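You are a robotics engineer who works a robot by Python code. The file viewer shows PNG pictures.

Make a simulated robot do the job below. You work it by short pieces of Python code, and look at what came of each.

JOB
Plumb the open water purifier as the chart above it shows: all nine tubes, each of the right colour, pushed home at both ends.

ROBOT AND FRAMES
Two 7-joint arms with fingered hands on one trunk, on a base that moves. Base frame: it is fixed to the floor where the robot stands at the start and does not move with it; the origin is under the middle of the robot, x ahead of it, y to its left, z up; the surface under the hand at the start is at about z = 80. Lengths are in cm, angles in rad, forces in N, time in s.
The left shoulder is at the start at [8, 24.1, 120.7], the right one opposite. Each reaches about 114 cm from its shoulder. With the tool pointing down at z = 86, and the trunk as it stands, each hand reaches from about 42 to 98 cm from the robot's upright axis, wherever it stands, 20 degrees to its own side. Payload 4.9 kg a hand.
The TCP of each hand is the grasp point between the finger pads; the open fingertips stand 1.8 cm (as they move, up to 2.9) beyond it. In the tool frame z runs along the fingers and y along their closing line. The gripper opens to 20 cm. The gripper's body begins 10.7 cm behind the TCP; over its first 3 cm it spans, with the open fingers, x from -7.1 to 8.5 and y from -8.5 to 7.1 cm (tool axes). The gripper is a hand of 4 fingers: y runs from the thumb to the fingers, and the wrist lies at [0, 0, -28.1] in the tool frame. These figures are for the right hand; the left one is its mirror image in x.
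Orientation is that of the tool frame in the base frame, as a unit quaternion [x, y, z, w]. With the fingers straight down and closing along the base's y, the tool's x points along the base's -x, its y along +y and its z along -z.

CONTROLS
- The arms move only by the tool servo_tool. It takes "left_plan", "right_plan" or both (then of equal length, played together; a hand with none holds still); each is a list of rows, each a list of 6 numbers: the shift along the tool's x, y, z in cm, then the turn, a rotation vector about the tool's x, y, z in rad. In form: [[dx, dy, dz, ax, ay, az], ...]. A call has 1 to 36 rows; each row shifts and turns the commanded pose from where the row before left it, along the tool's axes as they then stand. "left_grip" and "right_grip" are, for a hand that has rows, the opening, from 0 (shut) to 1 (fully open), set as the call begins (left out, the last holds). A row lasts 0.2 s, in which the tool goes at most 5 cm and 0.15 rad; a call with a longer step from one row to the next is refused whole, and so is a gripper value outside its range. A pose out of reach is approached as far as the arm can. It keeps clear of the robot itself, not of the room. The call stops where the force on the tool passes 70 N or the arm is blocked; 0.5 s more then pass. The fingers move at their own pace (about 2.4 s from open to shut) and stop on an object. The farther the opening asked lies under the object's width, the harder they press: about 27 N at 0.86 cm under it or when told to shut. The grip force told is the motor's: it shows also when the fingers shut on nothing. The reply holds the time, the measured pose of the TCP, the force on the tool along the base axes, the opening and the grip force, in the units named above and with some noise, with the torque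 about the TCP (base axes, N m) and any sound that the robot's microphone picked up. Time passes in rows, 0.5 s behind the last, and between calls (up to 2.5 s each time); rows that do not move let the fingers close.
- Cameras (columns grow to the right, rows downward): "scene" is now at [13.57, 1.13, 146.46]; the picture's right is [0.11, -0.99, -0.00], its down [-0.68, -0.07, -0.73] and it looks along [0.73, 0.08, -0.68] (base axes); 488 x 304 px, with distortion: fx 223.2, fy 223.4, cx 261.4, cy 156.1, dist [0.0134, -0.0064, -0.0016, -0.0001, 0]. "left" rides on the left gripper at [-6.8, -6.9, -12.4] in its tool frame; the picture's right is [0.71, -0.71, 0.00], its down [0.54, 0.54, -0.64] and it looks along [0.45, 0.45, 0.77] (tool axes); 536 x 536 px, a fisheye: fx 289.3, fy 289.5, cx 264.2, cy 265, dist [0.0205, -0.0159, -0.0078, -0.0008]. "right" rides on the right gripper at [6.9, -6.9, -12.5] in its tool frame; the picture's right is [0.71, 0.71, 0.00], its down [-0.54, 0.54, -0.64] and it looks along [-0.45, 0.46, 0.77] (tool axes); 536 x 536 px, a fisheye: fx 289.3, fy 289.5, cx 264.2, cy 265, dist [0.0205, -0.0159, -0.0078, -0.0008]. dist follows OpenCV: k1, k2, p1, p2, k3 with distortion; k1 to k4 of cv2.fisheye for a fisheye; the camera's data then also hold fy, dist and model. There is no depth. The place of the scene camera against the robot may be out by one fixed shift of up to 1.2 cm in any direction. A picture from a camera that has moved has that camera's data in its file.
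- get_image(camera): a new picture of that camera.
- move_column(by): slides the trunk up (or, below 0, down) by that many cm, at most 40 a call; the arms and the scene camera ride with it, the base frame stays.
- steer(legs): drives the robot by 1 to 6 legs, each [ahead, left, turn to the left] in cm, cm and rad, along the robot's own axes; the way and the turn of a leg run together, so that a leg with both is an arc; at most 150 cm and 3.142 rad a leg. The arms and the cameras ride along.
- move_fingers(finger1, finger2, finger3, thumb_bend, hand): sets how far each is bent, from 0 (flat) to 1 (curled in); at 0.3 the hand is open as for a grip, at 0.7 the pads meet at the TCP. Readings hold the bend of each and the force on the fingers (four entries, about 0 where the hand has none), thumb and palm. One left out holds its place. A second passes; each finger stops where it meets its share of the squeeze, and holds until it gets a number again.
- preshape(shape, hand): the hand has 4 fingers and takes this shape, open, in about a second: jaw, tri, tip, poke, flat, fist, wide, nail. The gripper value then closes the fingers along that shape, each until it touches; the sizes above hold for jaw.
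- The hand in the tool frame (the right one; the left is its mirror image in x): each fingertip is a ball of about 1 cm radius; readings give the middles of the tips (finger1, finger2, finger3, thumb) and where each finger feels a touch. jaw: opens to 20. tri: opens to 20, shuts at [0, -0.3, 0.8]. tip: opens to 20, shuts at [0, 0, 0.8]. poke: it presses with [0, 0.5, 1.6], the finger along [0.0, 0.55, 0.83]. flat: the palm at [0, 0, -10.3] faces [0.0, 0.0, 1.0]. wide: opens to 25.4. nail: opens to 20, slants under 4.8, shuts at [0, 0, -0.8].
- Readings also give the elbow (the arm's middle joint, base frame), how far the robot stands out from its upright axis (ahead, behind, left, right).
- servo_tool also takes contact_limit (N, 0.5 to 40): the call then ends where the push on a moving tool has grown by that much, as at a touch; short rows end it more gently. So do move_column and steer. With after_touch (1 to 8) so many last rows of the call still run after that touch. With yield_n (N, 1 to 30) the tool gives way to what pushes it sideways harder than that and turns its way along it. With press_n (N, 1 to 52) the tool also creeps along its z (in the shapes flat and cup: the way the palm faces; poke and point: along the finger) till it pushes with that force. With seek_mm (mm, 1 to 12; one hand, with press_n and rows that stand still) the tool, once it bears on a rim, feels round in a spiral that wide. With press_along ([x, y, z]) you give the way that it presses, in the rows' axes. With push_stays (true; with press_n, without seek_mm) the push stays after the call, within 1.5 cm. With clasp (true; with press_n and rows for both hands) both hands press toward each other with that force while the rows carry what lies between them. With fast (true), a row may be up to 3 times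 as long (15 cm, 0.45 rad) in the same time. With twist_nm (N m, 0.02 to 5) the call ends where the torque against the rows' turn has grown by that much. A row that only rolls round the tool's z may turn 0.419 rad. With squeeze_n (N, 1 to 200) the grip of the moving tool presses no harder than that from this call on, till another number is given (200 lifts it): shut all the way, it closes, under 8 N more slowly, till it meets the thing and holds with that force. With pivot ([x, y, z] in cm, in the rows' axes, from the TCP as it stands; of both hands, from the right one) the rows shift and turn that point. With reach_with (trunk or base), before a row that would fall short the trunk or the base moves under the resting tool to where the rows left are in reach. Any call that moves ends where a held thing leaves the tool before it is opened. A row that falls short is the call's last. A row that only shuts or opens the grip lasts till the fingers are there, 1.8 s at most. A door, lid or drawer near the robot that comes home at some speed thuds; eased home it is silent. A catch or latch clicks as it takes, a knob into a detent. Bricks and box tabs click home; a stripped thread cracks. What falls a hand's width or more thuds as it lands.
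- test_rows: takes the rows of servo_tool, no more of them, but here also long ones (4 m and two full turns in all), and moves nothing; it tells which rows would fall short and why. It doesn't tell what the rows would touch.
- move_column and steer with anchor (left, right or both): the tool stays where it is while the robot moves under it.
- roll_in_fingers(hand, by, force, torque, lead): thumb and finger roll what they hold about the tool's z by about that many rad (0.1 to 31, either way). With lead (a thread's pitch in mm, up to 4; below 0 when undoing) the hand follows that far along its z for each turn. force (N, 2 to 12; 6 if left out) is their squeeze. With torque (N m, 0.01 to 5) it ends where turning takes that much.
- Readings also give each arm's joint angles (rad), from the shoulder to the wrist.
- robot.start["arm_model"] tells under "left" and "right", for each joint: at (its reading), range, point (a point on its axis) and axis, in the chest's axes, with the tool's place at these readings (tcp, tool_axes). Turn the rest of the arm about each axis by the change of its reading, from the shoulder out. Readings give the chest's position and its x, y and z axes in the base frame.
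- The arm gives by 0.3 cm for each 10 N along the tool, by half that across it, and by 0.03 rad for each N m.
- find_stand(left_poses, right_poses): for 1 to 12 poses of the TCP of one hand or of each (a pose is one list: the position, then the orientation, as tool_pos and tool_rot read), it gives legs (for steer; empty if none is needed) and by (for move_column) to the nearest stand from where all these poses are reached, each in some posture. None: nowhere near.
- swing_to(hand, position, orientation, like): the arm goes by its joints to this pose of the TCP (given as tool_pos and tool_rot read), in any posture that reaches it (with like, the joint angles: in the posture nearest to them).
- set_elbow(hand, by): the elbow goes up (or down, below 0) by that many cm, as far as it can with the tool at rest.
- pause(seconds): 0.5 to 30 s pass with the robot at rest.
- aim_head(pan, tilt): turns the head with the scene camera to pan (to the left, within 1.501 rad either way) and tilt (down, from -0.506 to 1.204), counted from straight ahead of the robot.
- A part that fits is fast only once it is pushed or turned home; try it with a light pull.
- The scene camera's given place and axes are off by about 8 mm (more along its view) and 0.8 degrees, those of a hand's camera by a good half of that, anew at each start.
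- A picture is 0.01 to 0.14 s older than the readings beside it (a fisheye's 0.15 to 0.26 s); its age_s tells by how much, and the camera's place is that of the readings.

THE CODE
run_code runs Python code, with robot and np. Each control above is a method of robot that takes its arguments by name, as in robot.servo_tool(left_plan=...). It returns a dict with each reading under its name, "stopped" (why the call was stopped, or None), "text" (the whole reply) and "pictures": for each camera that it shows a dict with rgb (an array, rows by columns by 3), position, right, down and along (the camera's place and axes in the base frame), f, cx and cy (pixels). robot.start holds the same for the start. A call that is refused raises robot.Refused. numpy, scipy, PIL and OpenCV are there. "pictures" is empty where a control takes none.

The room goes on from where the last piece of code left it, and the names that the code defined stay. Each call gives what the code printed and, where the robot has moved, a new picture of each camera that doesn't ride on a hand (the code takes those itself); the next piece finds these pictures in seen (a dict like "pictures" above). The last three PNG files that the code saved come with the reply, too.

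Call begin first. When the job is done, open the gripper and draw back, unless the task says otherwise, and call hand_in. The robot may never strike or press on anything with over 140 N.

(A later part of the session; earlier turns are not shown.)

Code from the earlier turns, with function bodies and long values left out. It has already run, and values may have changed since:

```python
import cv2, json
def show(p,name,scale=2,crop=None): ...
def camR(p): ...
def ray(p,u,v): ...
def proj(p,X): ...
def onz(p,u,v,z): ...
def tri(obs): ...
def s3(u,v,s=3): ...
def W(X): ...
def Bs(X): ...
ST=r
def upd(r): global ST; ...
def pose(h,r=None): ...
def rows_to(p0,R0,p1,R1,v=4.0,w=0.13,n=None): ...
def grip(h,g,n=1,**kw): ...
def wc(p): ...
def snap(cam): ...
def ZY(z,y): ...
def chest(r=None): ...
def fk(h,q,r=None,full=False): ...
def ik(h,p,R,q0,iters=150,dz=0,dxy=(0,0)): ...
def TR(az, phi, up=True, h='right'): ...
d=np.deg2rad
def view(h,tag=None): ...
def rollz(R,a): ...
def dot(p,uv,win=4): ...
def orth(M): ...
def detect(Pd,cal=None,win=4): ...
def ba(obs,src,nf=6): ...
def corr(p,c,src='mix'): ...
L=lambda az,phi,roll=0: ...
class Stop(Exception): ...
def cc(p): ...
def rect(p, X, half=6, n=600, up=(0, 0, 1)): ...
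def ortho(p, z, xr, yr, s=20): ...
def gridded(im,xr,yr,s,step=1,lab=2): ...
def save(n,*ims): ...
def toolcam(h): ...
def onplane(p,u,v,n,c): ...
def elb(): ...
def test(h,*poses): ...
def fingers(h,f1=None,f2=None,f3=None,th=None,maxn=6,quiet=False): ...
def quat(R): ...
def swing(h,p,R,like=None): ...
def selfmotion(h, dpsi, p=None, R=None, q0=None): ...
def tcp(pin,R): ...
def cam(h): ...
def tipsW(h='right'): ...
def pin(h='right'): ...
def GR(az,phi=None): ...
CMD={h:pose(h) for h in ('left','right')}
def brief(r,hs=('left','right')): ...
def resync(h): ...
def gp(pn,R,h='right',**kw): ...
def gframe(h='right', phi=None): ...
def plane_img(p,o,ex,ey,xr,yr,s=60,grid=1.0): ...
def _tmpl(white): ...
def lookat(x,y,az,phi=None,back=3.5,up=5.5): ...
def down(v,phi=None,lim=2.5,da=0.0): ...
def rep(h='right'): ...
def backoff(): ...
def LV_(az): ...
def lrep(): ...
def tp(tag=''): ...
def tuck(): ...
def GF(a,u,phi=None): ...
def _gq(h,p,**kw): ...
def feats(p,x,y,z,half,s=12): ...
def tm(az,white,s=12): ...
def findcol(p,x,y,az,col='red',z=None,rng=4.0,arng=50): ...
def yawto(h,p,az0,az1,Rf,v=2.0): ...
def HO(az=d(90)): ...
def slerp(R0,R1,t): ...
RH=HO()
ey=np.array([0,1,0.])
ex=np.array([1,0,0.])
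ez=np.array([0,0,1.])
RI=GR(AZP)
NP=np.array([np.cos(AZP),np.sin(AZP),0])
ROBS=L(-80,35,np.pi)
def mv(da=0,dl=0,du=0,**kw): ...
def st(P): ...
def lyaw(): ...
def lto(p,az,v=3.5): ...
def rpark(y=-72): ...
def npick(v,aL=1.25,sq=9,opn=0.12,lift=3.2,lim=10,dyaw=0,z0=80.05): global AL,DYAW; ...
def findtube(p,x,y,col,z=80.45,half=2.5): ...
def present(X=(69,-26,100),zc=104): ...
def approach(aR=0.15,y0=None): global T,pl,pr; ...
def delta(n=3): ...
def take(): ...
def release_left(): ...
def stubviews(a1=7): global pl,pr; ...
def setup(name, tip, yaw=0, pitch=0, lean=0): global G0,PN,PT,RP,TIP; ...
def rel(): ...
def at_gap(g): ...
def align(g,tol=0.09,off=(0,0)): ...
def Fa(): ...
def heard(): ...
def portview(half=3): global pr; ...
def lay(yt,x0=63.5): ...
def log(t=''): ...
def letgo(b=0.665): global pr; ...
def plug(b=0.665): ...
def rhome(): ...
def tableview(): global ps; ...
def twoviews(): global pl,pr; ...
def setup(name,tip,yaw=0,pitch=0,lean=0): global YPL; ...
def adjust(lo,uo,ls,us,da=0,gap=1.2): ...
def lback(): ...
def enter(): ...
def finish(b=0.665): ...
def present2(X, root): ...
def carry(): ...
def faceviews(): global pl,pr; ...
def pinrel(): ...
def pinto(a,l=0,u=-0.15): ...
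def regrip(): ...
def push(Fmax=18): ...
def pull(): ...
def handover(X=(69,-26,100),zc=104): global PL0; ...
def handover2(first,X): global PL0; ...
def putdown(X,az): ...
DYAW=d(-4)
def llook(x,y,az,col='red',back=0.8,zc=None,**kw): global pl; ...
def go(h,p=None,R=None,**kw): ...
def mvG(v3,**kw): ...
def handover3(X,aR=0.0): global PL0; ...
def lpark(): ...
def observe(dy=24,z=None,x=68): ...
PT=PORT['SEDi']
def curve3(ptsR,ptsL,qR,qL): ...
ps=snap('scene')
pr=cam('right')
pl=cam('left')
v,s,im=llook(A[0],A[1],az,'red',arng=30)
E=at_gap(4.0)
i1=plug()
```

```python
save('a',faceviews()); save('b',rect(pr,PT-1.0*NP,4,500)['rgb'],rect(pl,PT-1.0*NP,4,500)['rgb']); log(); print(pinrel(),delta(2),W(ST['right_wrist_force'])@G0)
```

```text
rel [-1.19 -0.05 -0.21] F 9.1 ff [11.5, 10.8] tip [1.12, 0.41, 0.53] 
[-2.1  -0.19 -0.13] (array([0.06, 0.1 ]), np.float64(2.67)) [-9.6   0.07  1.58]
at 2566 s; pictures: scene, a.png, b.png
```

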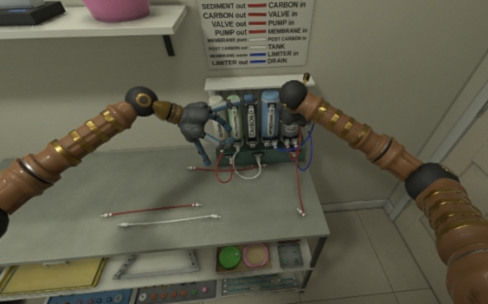

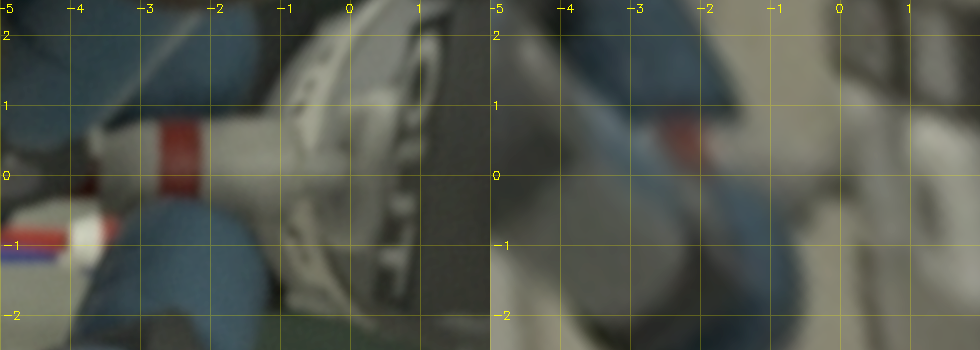

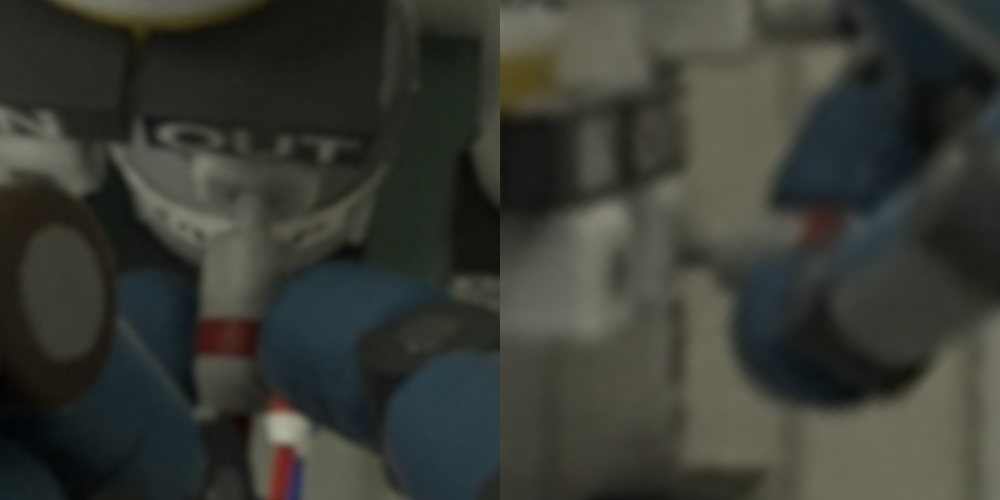

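```python
mvG([-0.2,0,-0.15],v=0.15); log('ease')
for i in range(3):
    mvG([0.15,0,0],v=0.1); log('p')
    if heard() or Fa()>13: break
print(pinrel(),W(ST['right_wrist_force'])@G0)
```

```text
ease rel [-1.15 -0.14 -0.  ] F 6.7 ff [12.0, 10.5] tip [1.1, 0.3, 0.46] 
  p rel [-1.19 -0.15 -0.02] F 8.8 ff [12.3, 10.7] tip [1.1, 0.3, 0.46] 
  p rel [-1.2 -0.1 -0. ] F 9.6 ff [13.0, 11.0] tip [1.08, 0.28, 0.51] 
  p rel [-1.46 -0.04 -0.15] F 13.0 ff [12.5, 11.7] tip [1.13, 0.29, 0.33] 
[-1.83 -0.2  -0.2 ] [-13.03   0.9    2.41]
at 2568 s; pictures: scene
```

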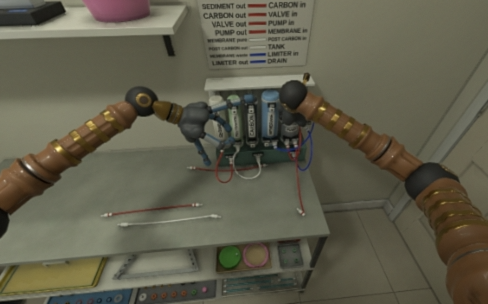

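```python
ok=push(); print(ok,pinrel())
save('a',faceviews())
```

```text
push rel [-2.92  0.04 -0.09] F 10.8 ff [11.1, 11.1] tip [0.97, 0.46, 0.37] ['heard: snap']
True [-0.37 -0.28 -0.24]
at 2575 s; pictures: scene, a.png
```

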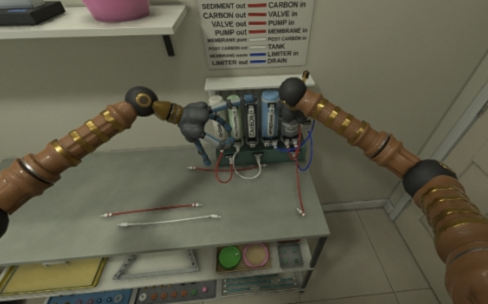

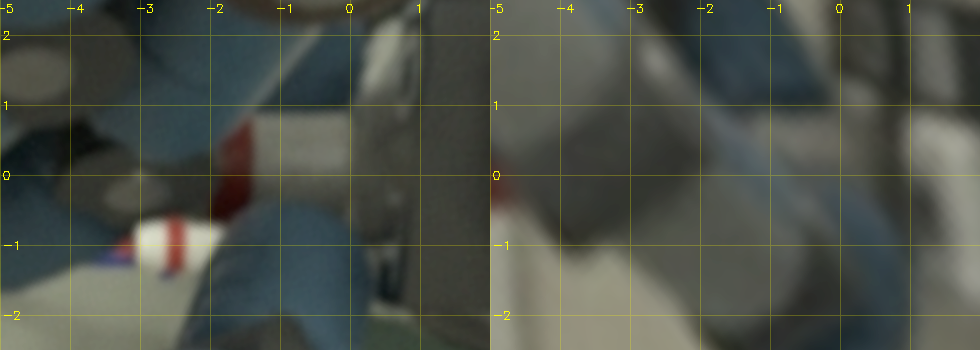

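```python
ok=pull(); print(ok)
if ok:
    i1=letgo(); save('a',i1); save('b',cv2.resize(pr['rgb'],(720,720)))
```

```text
pull rel [-2.24  0.1   0.14] F -5.4 ff [7.1, 7.6] tip [1.0, -0.07, 0.44] 
True
at 2589 s; pictures: scene, a.png, b.png
```

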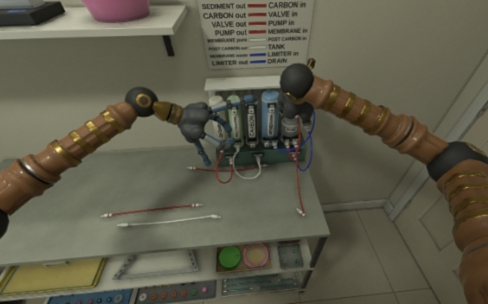

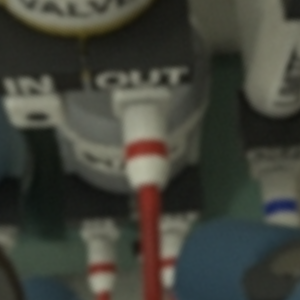

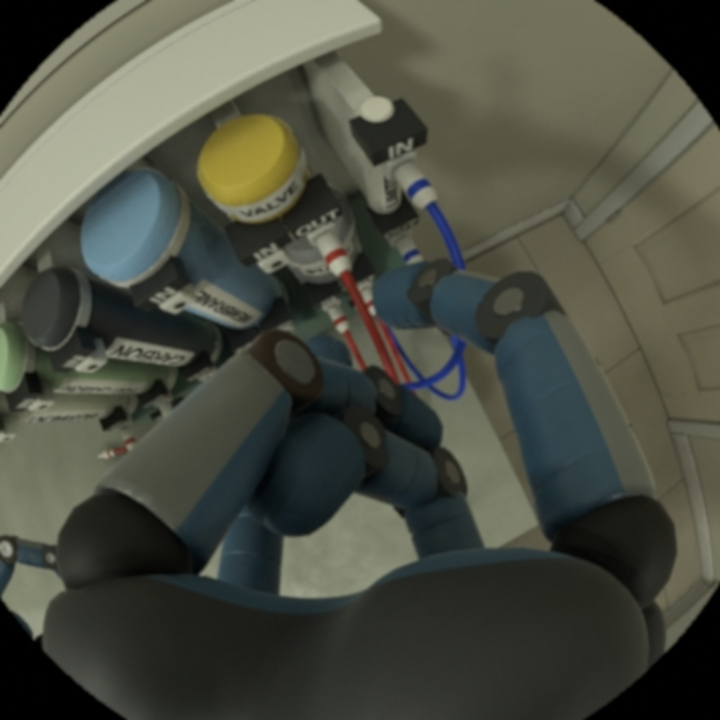

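```python
rhome(); lback(); print(CMD['left'][0])
lto([59,22,104],d(90))
v,s,im=llook(59,25,d(90),'white',arng=40); save('a',im); save('b',tableview())
```

```text
[ 61.   -14.61 118.99]
collar at 59.27 23.95 heading 88.0 score 0.89
at 2643 s; pictures: scene, a.png, b.png
```

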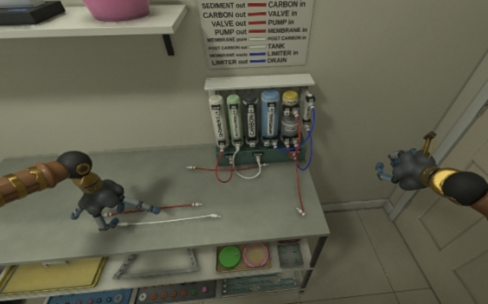

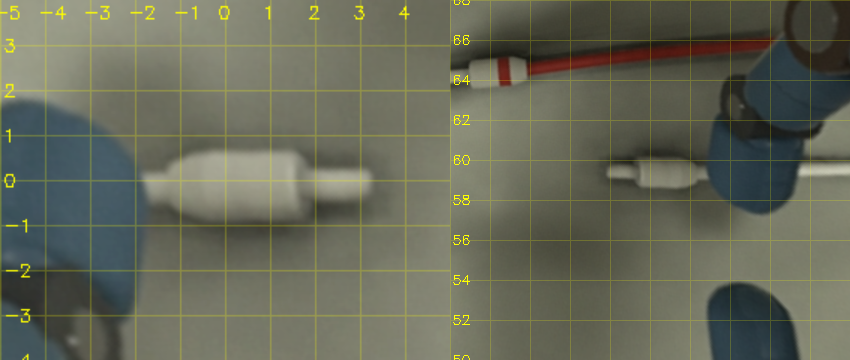

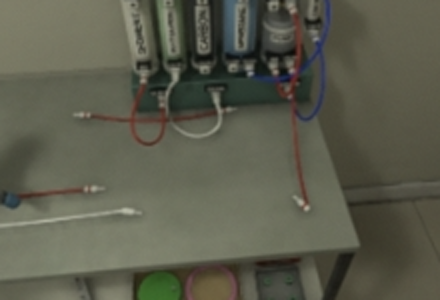

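```python
npick(v,aL=1.25,dyaw=d(-7))
handover((65,-22,100))
save('a',tableview())
```

```text
L tcp [59.29 25.18 80.05] tips [-0.1   2.17 -0.78] [-0.03 -2.22 -0.82] w 2.34 touch [[0.0, 2.19, 0.19], [-0.01, -2.16, 0.2]] ff [0.0, 0.3, 0.0, 0.0] F [-0.66  0.22  1.3 ]
 L tcp [59.32 25.16 80.07] tips [-0.04  1.51 -0.85] [-0.01 -1.35 -0.86] w 1.03 touch [[-13.74, 0.0, 0.28], [-0.02, 0.63, -0.68], [13.7, -0.02, 0.23], [0.1, -0.64, -0.87]] ff [1.3, 6.3, 1.4, 0.1] F [ 0.44 -0.57  3.8 ]
 L tcp [59.45 25.13 83.29] tips [-0.04  1.51 -0.85] [ 0.   -1.42 -0.91] w 1.02 touch [[-0.07, 0.74, -0.79], [0.1, -0.66, -0.75]] ff [0.0, 6.4, 0.0, 0.0] F [0.32 0.   0.  ]
 AL 1.21
 L tcp [ 65.06 -21.84  99.95] tips [-0.07  1.33 -0.87] [ 0.01 -1.29 -0.76] w 0.95 touch [[-0.14, 0.78, -0.66], [-0.01, -0.58, -0.72]] ff [0.1, 6.9, 0.1, 0.0] F [-0.19  0.06  1.3 ]
 delta(a,u) [-0.01 -0.2 ] sep 3.11 pin-left [-0.09 -1.31  0.54] [5.0, 0.0, 5.4]
 delta [0.02 0.04] sep 2.82 [8.7, 0.1, 8.7]
at 2727 s; pictures: scene, b.png, a.png
```

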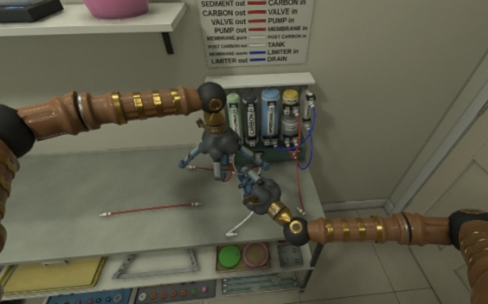

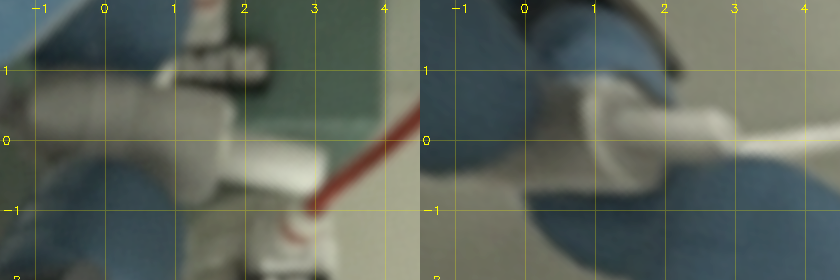

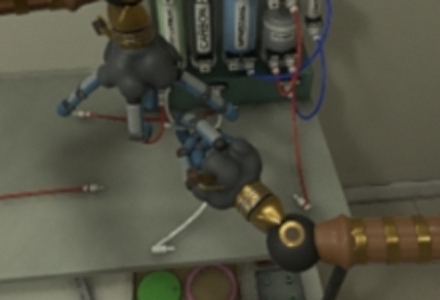

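```python
lpark(); setup('PURE',[3.15,-0.38,-0.09],yaw=-10,pitch=-6,lean=25)
gp([64,-28,111],slerp(RH,RI,0.5),v=1.8,quiet=True); gp([59,-33,120],RI,v=1.8,quiet=True); upd(robot.pause(seconds=1.5))
pl=cam('left'); pr=cam('right'); save('a',cv2.resize(pl['rgb'],(720,720)),cv2.resize(pr['rgb'],(720,720))); save('b',tableview()); print(delta(1))
```

```text
(array([0.05, 0.07]), np.float64(2.7800000000000002))
at 2755 s; pictures: scene, a.png, b.png
```

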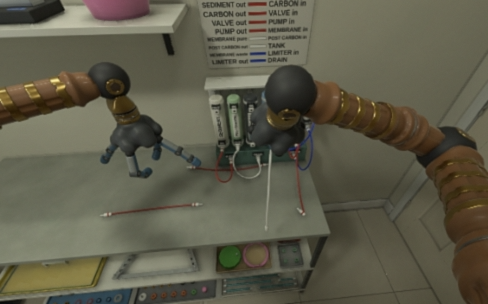

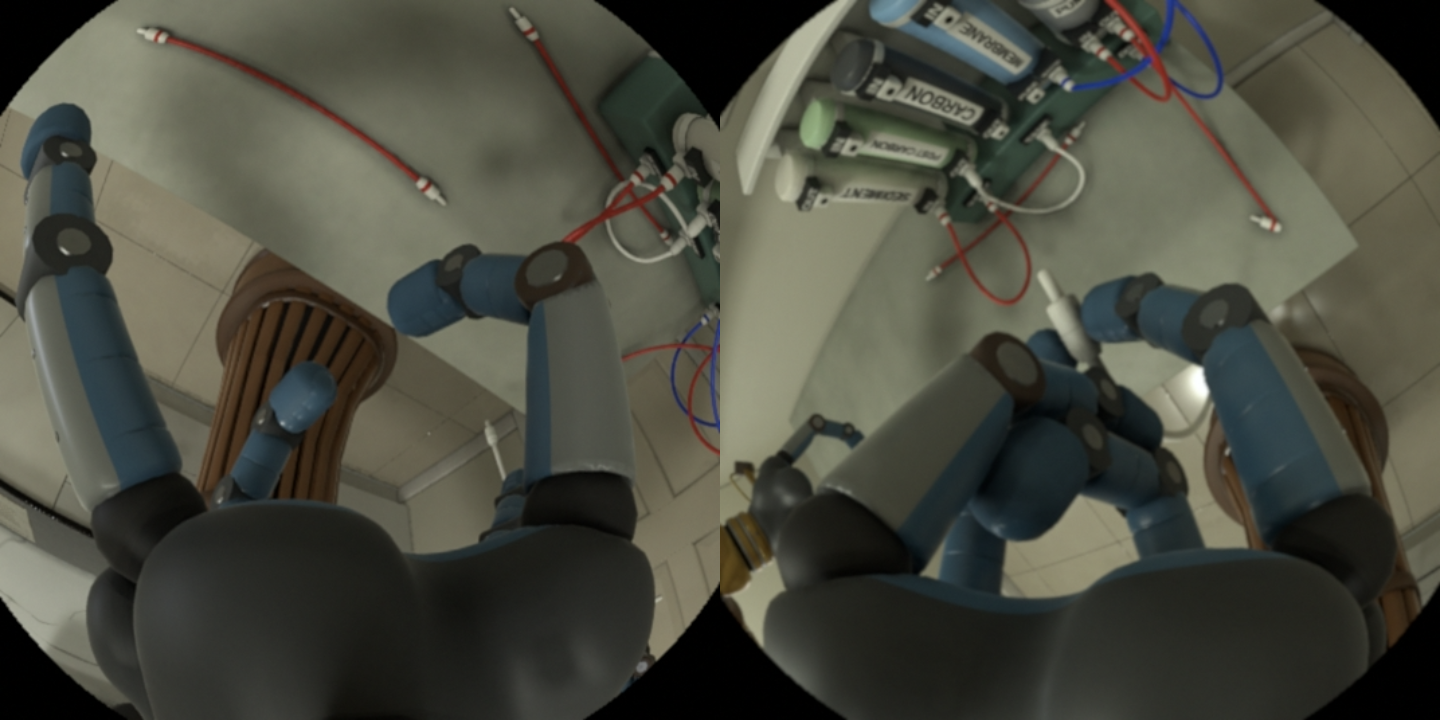

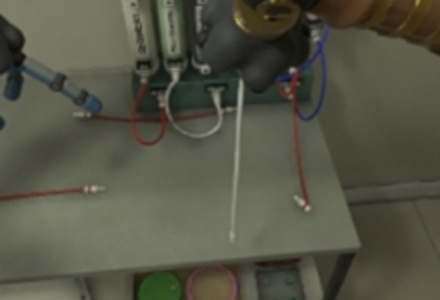

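```python
k=536/720
ps2=cc(snap('scene')) if False else ps
print(tri([(pl,489*k,421*k),(ps,266,231)]))
```

```text
(array([ 49.94, -31.11,  88.68]), [0.7606380080192909, 0.7606375829130232])
at 2755 s; pictures: none, as the robot has not moved
```

```python
go('left',[62,16,112],quiet=True)
gp([65,-17,119],RI,v=1.5,quiet=True); upd(robot.pause(seconds=1.5))
E=at_gap(2.5)
gp([65.5,-17.5,112.5],RI,v=1.0,quiet=True); gp([68.5,-20,111],RI,v=1.0,quiet=True); gp([73,-25.5,107],slerp(RI,RP,0.4),v=1.2,quiet=True); gp([78,-31.5,100.5],slerp(RI,RP,0.8),v=1.2,quiet=True,contact_limit=6); gp(E,RP,v=1.0,quiet=True,contact_limit=6)
align(1.2); log('laid')
observe(dy=26,x=70,z=103)
save('a',twoviews()); save('b',cv2.resize(pl['rgb'],(720,720)),cv2.resize(pr['rgb'],(720,720))); print(delta(2)); elb()
```

```text
laid rel [ 1.11  0.04 -0.18] F 0.1 ff [8.7, 8.8] tip [1.26, 0.14, 0.57] 
rel [ 1.11  0.04 -0.16] camL [-11.47  34.63  27.39] camR [-4.98 -7.34 14.5 ]
(array([-0.05, -0.  ]), np.float64(2.74))
elbows [ 27.89  31.62 115.73] [ 48.77 -63.75 131.74] q [1.084, 1.072, -1.475, 1.674, 1.855, -1.107, -2.588] [0.421, 1.485, -1.958, 1.625, 0.681, -1.288, -1.981]
at 2805 s; pictures: scene, a.png, b.png
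```

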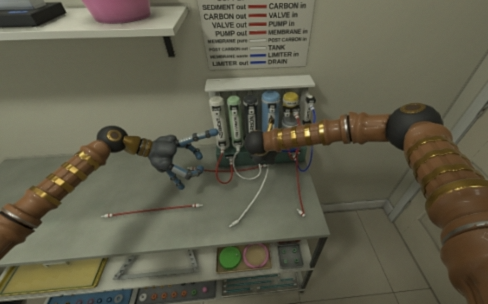

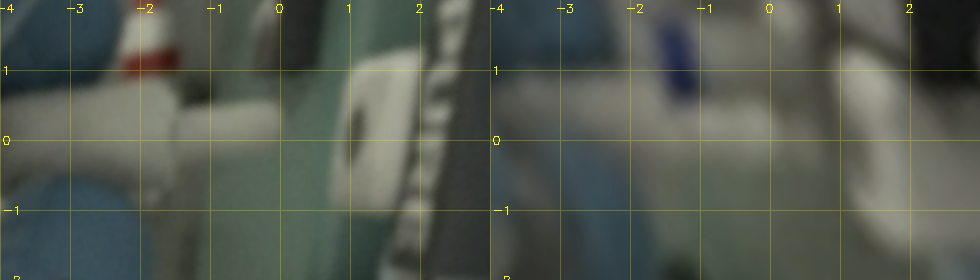

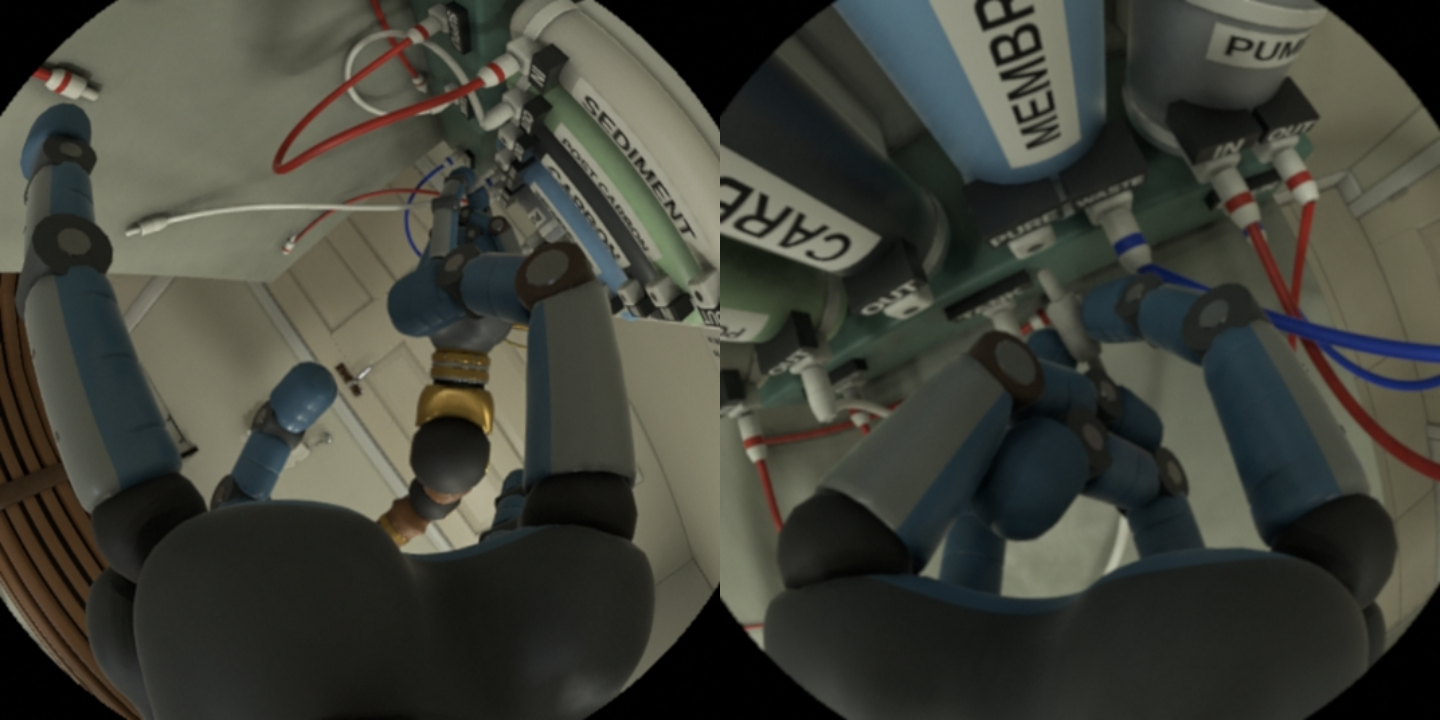

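```python
adjust(0.2,0.15,3,-5); save('a',twoviews())
```

```text
tip [ 3.19 -0.29  0.13] yaw,pitch [-6.4 -7.9 25. ]
rel [ 1.01  0.1  -0.07] camL [-11.58  34.69  27.49] camR [-5.98 -7.18 14.03]
at 2808 s; pictures: scene, a.png
```

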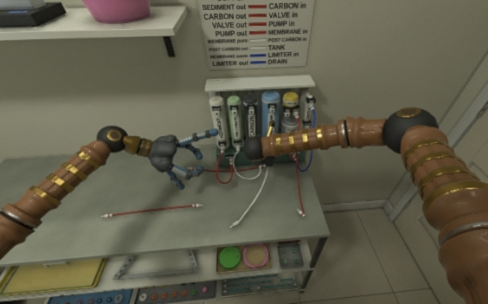

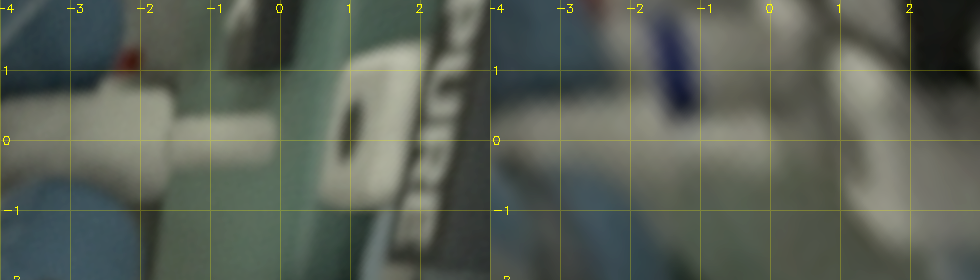

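```python
i1=plug(); save('a',i1); save('b',cv2.resize(pr['rgb'],(720,720)))
```

```text
touch rel [-0.47 -0.08  0.09] F 2.1 ff [9.3, 9.4] tip [1.33, 0.07, 0.62] 
  push rel [-1.01 -0.19  0.03] F 10.0 ff [11.6, 10.7] tip [1.25, 0.41, 0.5] 
Traceback (most recent call last):
  File "code155", line 2, in <module>
    i1=plug(); save('a',i1); save('b',cv2.resize(pr['rgb'],(720,720)))
  File "code68", line 33, in plug
    if not push(): save('a',portview()); raise Stop('no snap')
                                         ^^^^^^^^^^^^^^^^^^^^^
Stop: no snap
at 2818 s; pictures: scene, a.png
```

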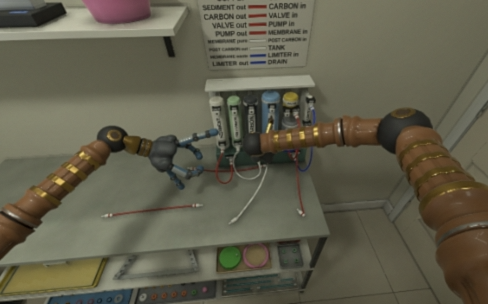

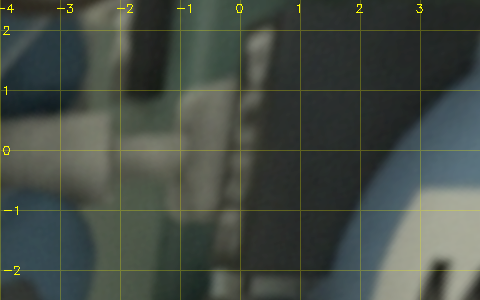

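```python
save('a',faceviews()); log(); print(pinrel(),delta(2),W(ST['right_wrist_force'])@G0)
```

```text
rel [-1.03 -0.19  0.03] F 10.2 ff [11.4, 10.6] tip [1.25, 0.41, 0.5] 
[-2.12  0.13 -0.6 ] (array([ 0.02, -0.1 ]), np.float64(2.77)) [-8.55 -0.39 -1.06]
at 2820 s; pictures: scene, a.png
```

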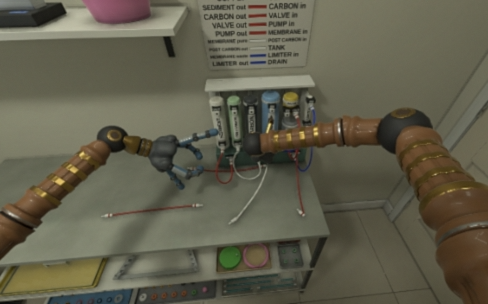

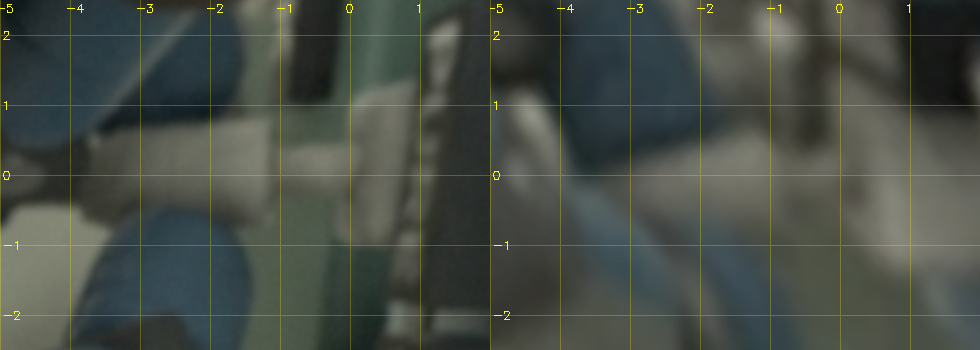

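```python
mvG([-0.25,-0.05,0.25],v=0.15); mvG([0,-0.03,0.25],v=0.15); log('ease'); print(pinrel())
for i in range(4):
    mvG([0.15,0,0.02],v=0.1); log('p')
    if heard() or Fa()>13: break
print(pinrel(),W(ST['right_wrist_force'])@G0)
```

```text
ease rel [-1.    0.08 -0.54] F 2.0 ff [9.6, 10.1] tip [1.15, 0.27, 0.57] 
[-2.16 -0.15 -0.03]
  p rel [-1.15 -0.19 -0.5 ] F 3.6 ff [9.7, 10.0] tip [1.15, 0.27, 0.57] 
  p rel [-1.21  0.05 -0.55] F 4.4 ff [9.6, 10.0] tip [1.15, 0.27, 0.57] 
  p rel [-1.34  0.05 -0.53] F 7.4 ff [10.1, 10.3] tip [1.13, 0.42, 0.51] 
  p rel [-1.39  0.01 -0.48] F 8.0 ff [10.1, 10.5] tip [1.13, 0.42, 0.51] 
[-1.77 -0.07 -0.08] [-8.03  0.49 -0.87]
at 2826 s; pictures: scene
```

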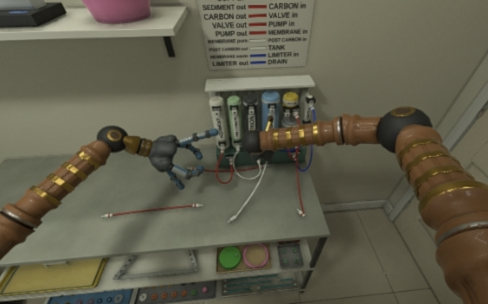

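```python
i1=finish(); save('a',i1); save('b',cv2.resize(pr['rgb'],(720,720)))
```

```text
push rel [-2.3   0.01 -0.62] F 11.6 ff [12.2, 10.9] tip [1.22, 0.7, 0.37] ['heard: snap']
  pull rel [-1.52  0.06 -0.51] F -5.1 ff [6.9, 7.9] tip [1.2, 0.03, 0.59]
at 2847 s; pictures: scene, a.png, b.png
```

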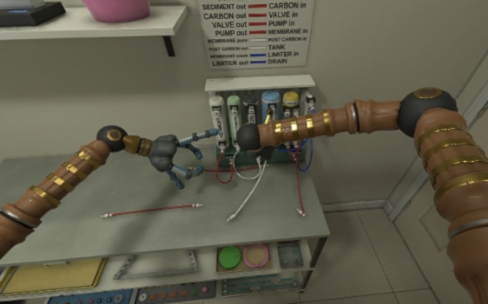

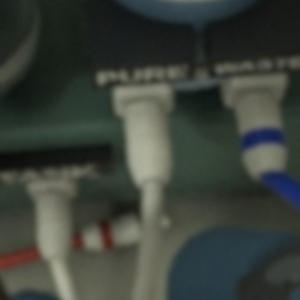

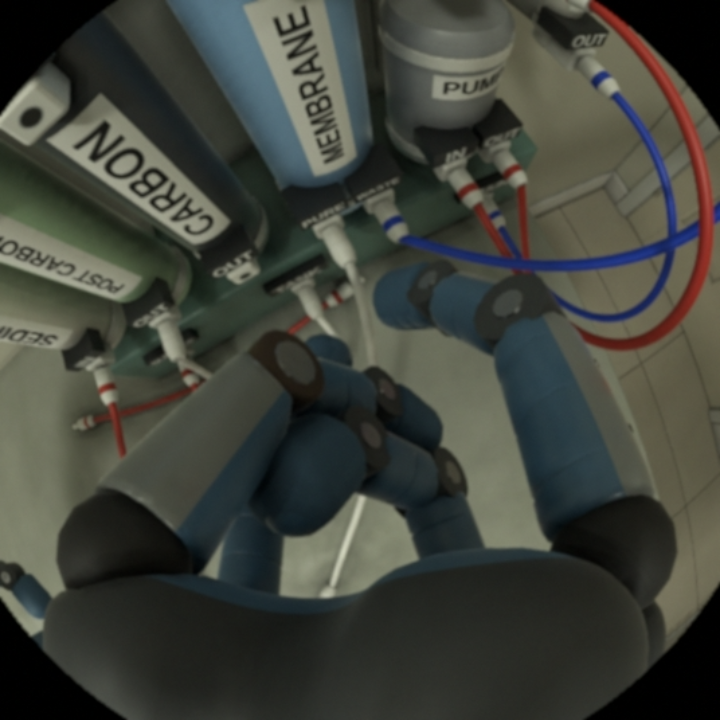

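```python
def rhome():
    p=pin(); gp([66,p[1]-2,max(p[2]+3,105)],RI,quiet=True,v=2,contact_limit=6); rpark(-76); fingers('right',0.635,None,0.635,None,quiet=True)
rhome(); lback(); print(CMD['left'][0])
lto([63,28,102],d(90))
v,s,im=llook(64.3,31,d(93),'red',arng=40); save('a',im); save('b',tableview())
```

```text
[ 60.    -2.5  107.96]
collar at 64.37 32.24 heading 96.0 score 0.80
at 2903 s; pictures: scene, a.png, b.png
```

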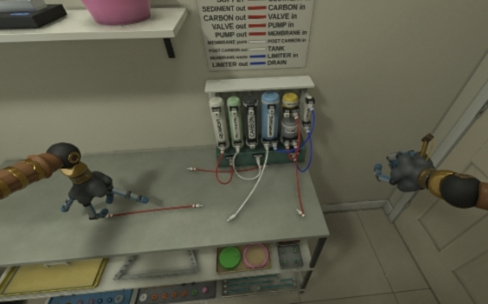

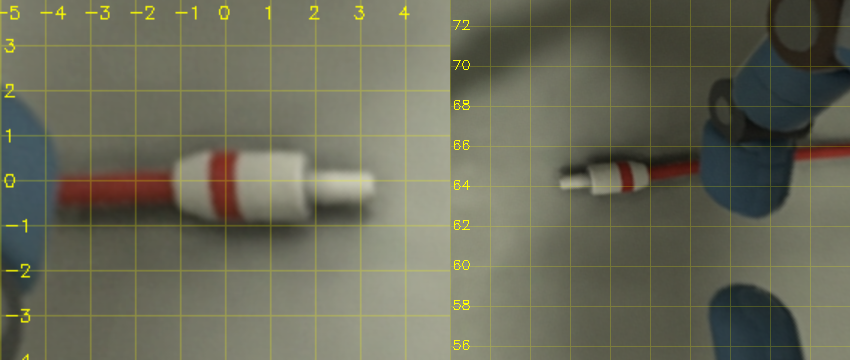

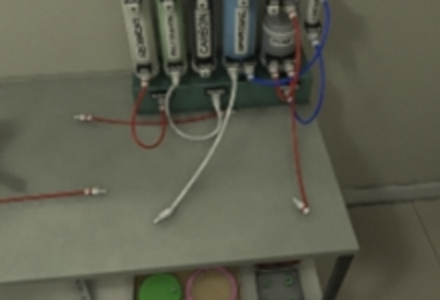

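```python
npick(v,aL=1.25,dyaw=d(-6))
go('left',[64,29,95],v=2,quiet=True); go('left',[63,20,108],v=2,quiet=True); lto([63,10,116],d(90)+DYAW,v=2); upd(robot.pause(seconds=1))
save('a',tableview())
handover3((64,-16,116))
```

```text
L tcp [64.34 33.59 80.1 ] tips [ 0.02  2.23 -0.85] [ 0.   -2.21 -0.83] w 2.49 touch [] ff [0.1, 0.1, 0.0, 0.0] F [ 0.35  0.1  -0.1 ]
 L tcp [64.21 33.53 80.35] tips [-0.02  1.42 -0.89] [-0.06 -1.42 -0.83] w 1.11 touch [[-13.35, -0.05, 0.36], [-0.03, 0.71, -0.71], [13.36, -0.01, 0.39], [0.02, -0.55, -0.78]] ff [2.8, 6.1, 3.0, 0.0] F [-0.13 -0.06  5.5 ]
 L tcp [64.38 33.5  83.43] tips [-0.02  1.42 -0.89] [-0.06 -1.42 -0.83] w 1.05 touch [[-0.12, 0.69, -0.77], [0.01, -0.7, -0.67]] ff [0.0, 6.3, 0.0, 0.1] F [ 0.29 -0.73  0.5 ]
 AL 1.31
 L tcp [ 64.02 -15.99 116.01] tips [ 0.01  1.27 -0.9 ] [-0.04 -1.32 -0.88] w 0.96 touch [[-0.1, 0.71, -0.68], [0.02, -0.58, -0.6]] ff [0.0, 6.5, 0.1, 0.1] F [ 0.54  0.35 -0.2 ]
Traceback (most recent call last):
  File "code65", line 9, in approach
    gp([62,min(T[1]-26,max(p[1],T[1]-32)),T[2]],slerp(RI,RH,0.65),quiet=True); gp(T-9*RH[:,2],RH,quiet=True,squeeze_n=20)
    ~~^^^^^^^^^^^^^^^^^^^^^^^^^^^^^^^^^^^^^^^^^^^^^^^^^^^^^^^^^^^^^^^^^^^^^^^
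  File "code30", line 36, in gp
    def gp(pn,R,h='right',**kw): return go(h,tcp(pn,R),R,**kw)
                                        ~~^^^^^^^^^^^^^^^^^^^^
  File "code108", line 6, in go
    return _go3(h,p,R,**kw)
  File "code52", line 7, in go
    if 'every row is in reach' not in t: raise Stop('test: '+t.split('\n')[0])
                                         ^^^^^^^^^^^^^^^^^^^^^^^^^^^^^^^^^^^^^
Stop: test: right hand would fall short: row 8 (row 8: joint 4 at its end (1 is at the shoulder); short by 1.3 cm and 0.017 rad; the last pose is in reach with the trunk moved by 5.0 cm; with reach_with the robot looks for a place from which the rows are in reach)
at 2949 s; pictures: scene, a.png
```

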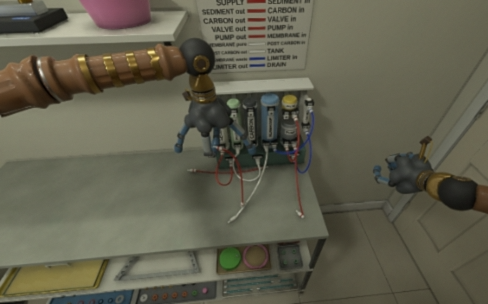

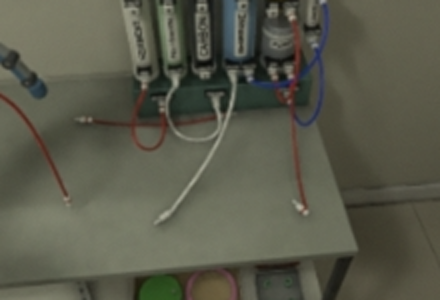

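```python
for X,xm in [((66,-16,116),66),((68,-16,116),68),((68,-20,116),68)]:
    T=np.array(X)+[-0.05,-1.3,0.68]; Rm=slerp(RI,RH,0.65)
    print(X); test('right',(tcp([xm,T[1]-32,T[2]],Rm),Rm),(tcp(T-9*RH[:,2],RH),RH),(tcp(T,RH),RH))
```

```text
(66, -16, 116)
every row is in reach
right fingertips at the last pose, as now bent (base frame): [[68.1, 4.3, 119.2], [60.8, -1.1, 116.5], [68.1, 4.3, 113.8], [67.7, -0.7, 116.5]]
(68, -16, 116)
every row is in reach
right fingertips at the last pose, as now bent (base frame): [[70.0, 5.0, 119.2], [62.7, -0.5, 116.5], [70.0, 5.0, 113.8], [69.5, -0.1, 116.5]]
(68, -20, 116)
every row is in reach
right fingertips at the last pose, as now bent (base frame): [[71.2, 1.2, 119.2], [64.0, -4.2, 116.5], [71.2, 1.2, 113.8], [70.9, -3.9, 116.5]]
at 2953 s; pictures: scene
```

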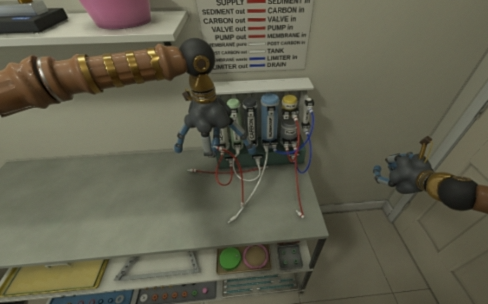

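```python
def approach(aR=0.15,y0=None):
    global T,pr,pl
    pL=pose('left')[0]; T=pL+[-0.05,-max(AL-aR,1.12),0.68]
    p,R=CMD['right']
    gp([62 if T[2]<108 else 66,min(T[1]-26,max(p[1],T[1]-32)),T[2]],slerp(RI,RH,0.65),quiet=True); gp(T-9*RH[:,2],RH,quiet=True,squeeze_n=20)
    gp(T-4*RH[:,2],RH,v=1.5,quiet=True)
    pr=cam('right'); pl=cam('left')
    return np.hstack([plane_img(pl,T,ey,-ex,(-4,4),(-3,3),s=50),plane_img(pr,T,ey,-ez,(-4,4),(-3,3),s=50)])
handover3((66,-16,116)); save('a',tableview())
```

```text
L tcp [ 66.09 -16.01 115.83] tips [ 0.01  1.27 -0.9 ] [-0.04 -1.32 -0.88] w 0.97 touch [[-0.02, 0.67, -0.59], [-0.11, -0.63, -0.6]] ff [0.0, 6.6, 0.0, 0.0] F [-0.7   0.44 -0.6 ]
 delta(a,u) [-0.05  0.13] sep 2.87 pin-left [ 0.07 -1.34  0.6 ] [3.7, 0.1, 5.4]
 delta [0.06 0.12] sep 2.77 [8.8, 0.0, 9.3]
at 3002 s; pictures: scene, b.png, a.png
```

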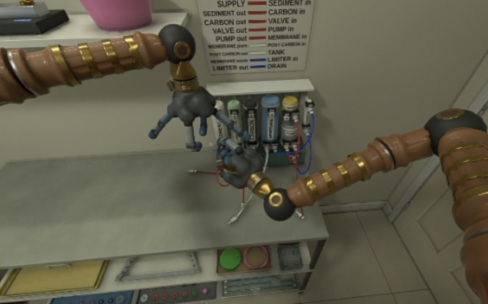

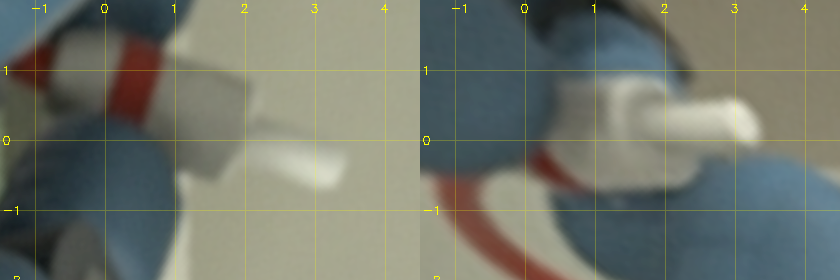

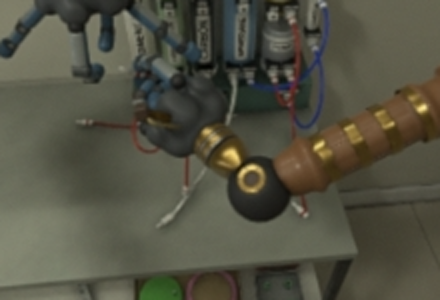

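```python
p=CMD['left'][0]; go('left',p+[-1,5,4],v=2,quiet=True); go('left',[62,14,118],quiet=True)
gp([65,-26,119],slerp(RH,RI,0.5),v=1.5,w=0.08,quiet=True); gp([63.5,-37,120],RI,v=1.5,w=0.08,quiet=True); upd(robot.pause(seconds=1.5))
go('left',[64,-2,122],slerp(CMD['left'][1],ROBS,0.5),quiet=True); go('left',[60,-12,120],ROBS,quiet=True)
save('b',*stubviews(4.5)); o,G=gframe(); print((pl['position']-o)@G,(pr['position']-o)@G,delta(2)); save('a',tableview())
```

```text
[ 1.98 41.51  1.56] [-1.49 -6.74 14.97] (array([0.08, 0.14]), np.float64(2.77))
at 3041 s; pictures: scene, b.png, a.png
```

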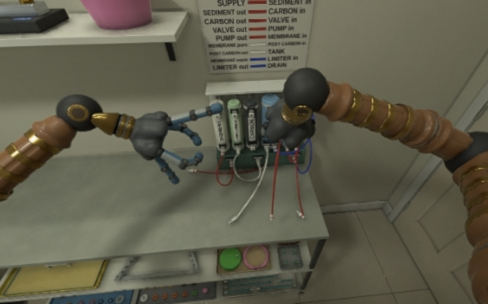

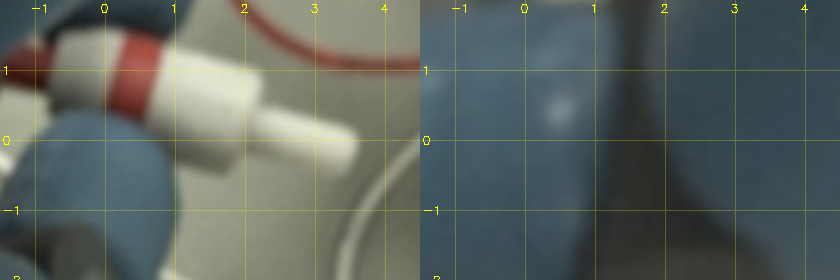

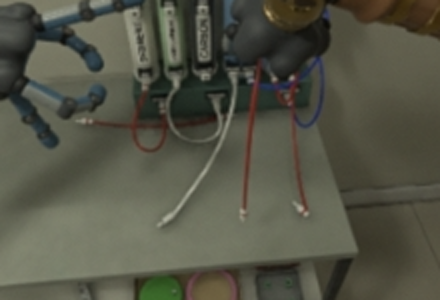

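```python
go('left',[55,-13,124],ROBS,quiet=True)
save('b',*stubviews(4.5)); o,G=gframe(); print((pl['position']-o)@G,(pr['position']-o)@G); save('a',cv2.resize(pl['rgb'],(720,720)))
```

```text
[-3.01 40.5   5.66] [-1.48 -6.75 14.97]
at 3045 s; pictures: scene, b.png, a.png
```

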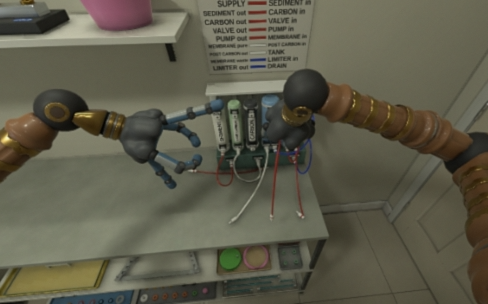

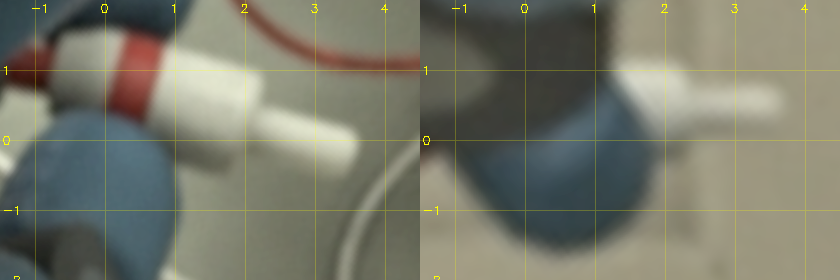

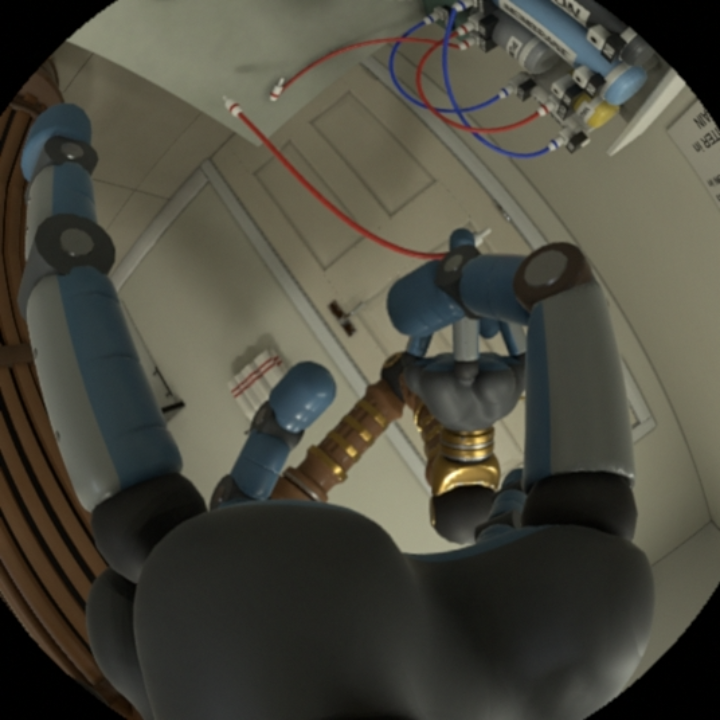

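```python
go('left',[60,0,116],ROBS,quiet=True)
setup('CARBo',[3.5,-0.44,0.49],yaw=-8,pitch=-1,lean=0)
E=at_gap(2.5)
gp([63,-44,119],RI,v=1.2,quiet=True); upd(robot.pause(seconds=1.5))
gp([63,-44.5,112.5],RI,v=1.0,quiet=True); gp([67,-42,111],RI,v=1.0,quiet=True); gp([74,-35.5,106.5],slerp(RI,RP,0.4),v=1.2,quiet=True,contact_limit=6); gp([79,-30.5,99.5],slerp(RI,RP,0.8),v=1.2,quiet=True,contact_limit=6); gp(E,RP,v=1.0,quiet=True,contact_limit=6)
align(1.2); log('laid')
observe(dy=26,x=70,z=103)
save('a',twoviews()); save('b',cv2.resize(pl['rgb'],(720,720)),cv2.resize(pr['rgb'],(720,720))); print(delta(2)); elb()
```

```text
laid rel [ 1.42  0.07 -0.09] F 0.8 ff [8.4, 8.5] tip [0.75, -0.01, 0.48] 
rel [ 1.34  0.07 -0.01] camL [-11.17  43.05  10.68] camR [-4.31 -6.93 14.42]
(array([0.12, 0.1 ]), np.float64(2.77))
elbows [ 25.57  32.6  116.91] [ 44.3  -66.35 121.81] q [1.143, 1.049, -1.447, 1.597, 1.89, -1.201, -2.709] [0.518, 1.189, -1.651, 1.6, 0.649, -1.182, -2.058]
at 3090 s; pictures: scene, a.png, b.png
```

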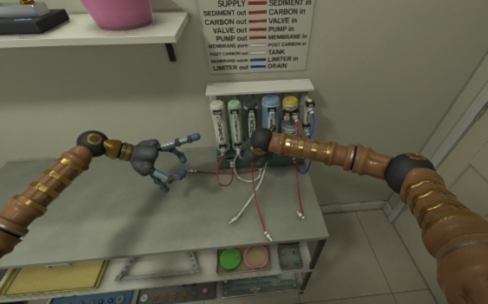

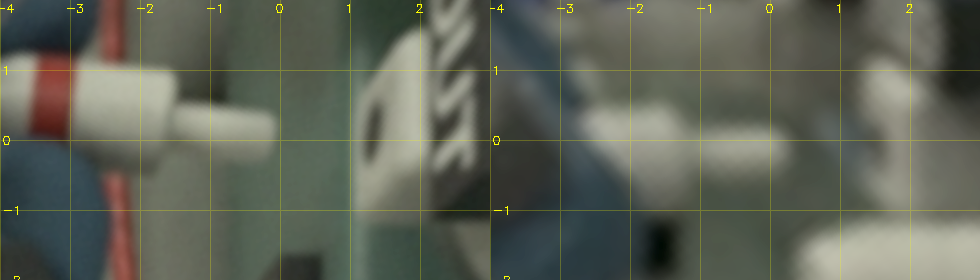

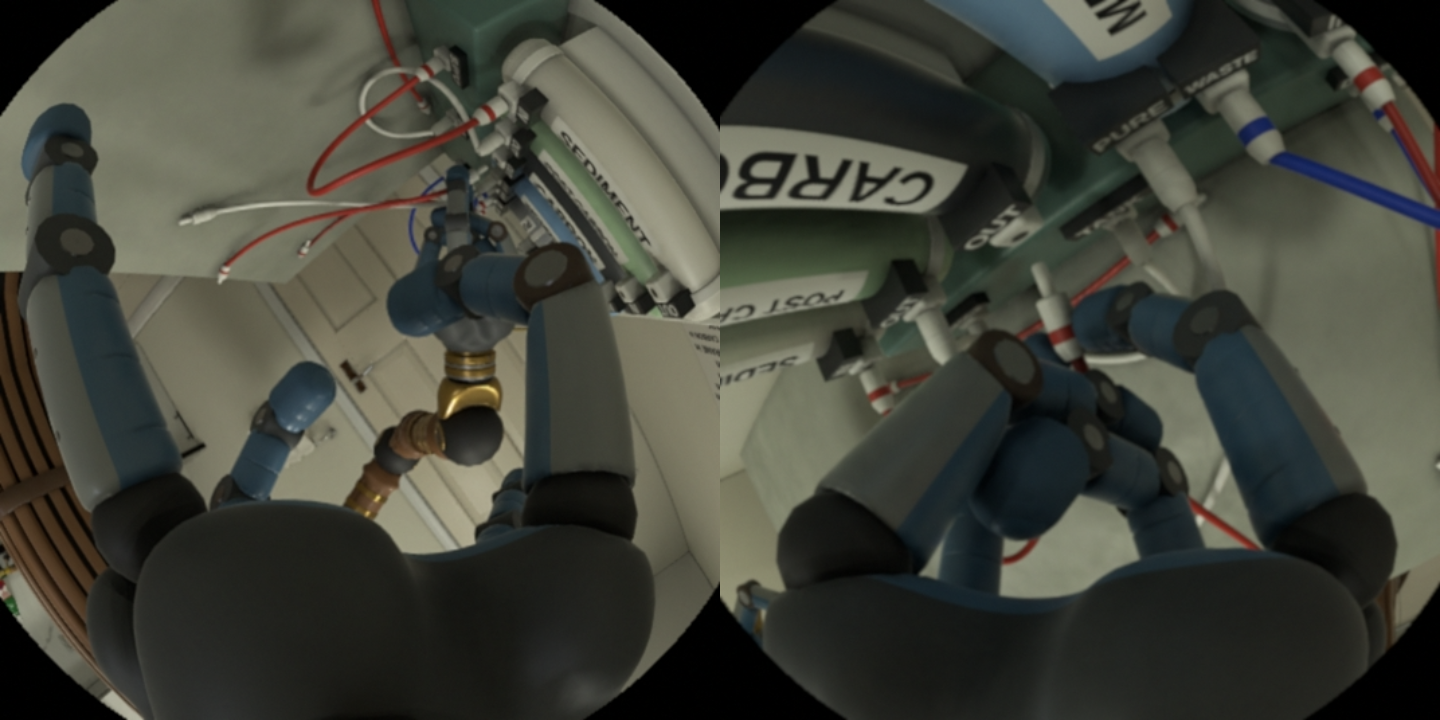

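```python
align(0.45,off=(0,0.08))
mvG([1.2,0,0],v=0.1,contact_limit=2.5); log('touch')
if rel()[0]<-0.3:
    for i in range(3):
        mvG([0.06,-0.2,0],v=0.1); log('side'); print(W(ST['right_wrist_force'])@G0)
save('a',faceviews()); print(pinrel())
```

```text
touch rel [-0.5   0.09 -0.15] F 2.4 ff [8.7, 9.0] tip [0.78, 0.15, 0.38] 
  side rel [-0.56  0.13 -0.31] F 2.6 ff [8.8, 9.3] tip [0.78, 0.15, 0.38] 
[-2.63 -0.24 -0.3 ]
  side rel [-0.77  0.46 -0.27] F 3.4 ff [8.9, 9.2] tip [0.78, 0.15, 0.38] 
[-3.38  0.03 -0.2 ]
  side rel [-0.71  0.75 -0.21] F 3.1 ff [8.5, 9.0] tip [0.78, 0.15, 0.38] 
[-3.06  0.34  0.4 ]
[-2.82 -0.81 -0.32]
at 3102 s; pictures: scene, a.png
```

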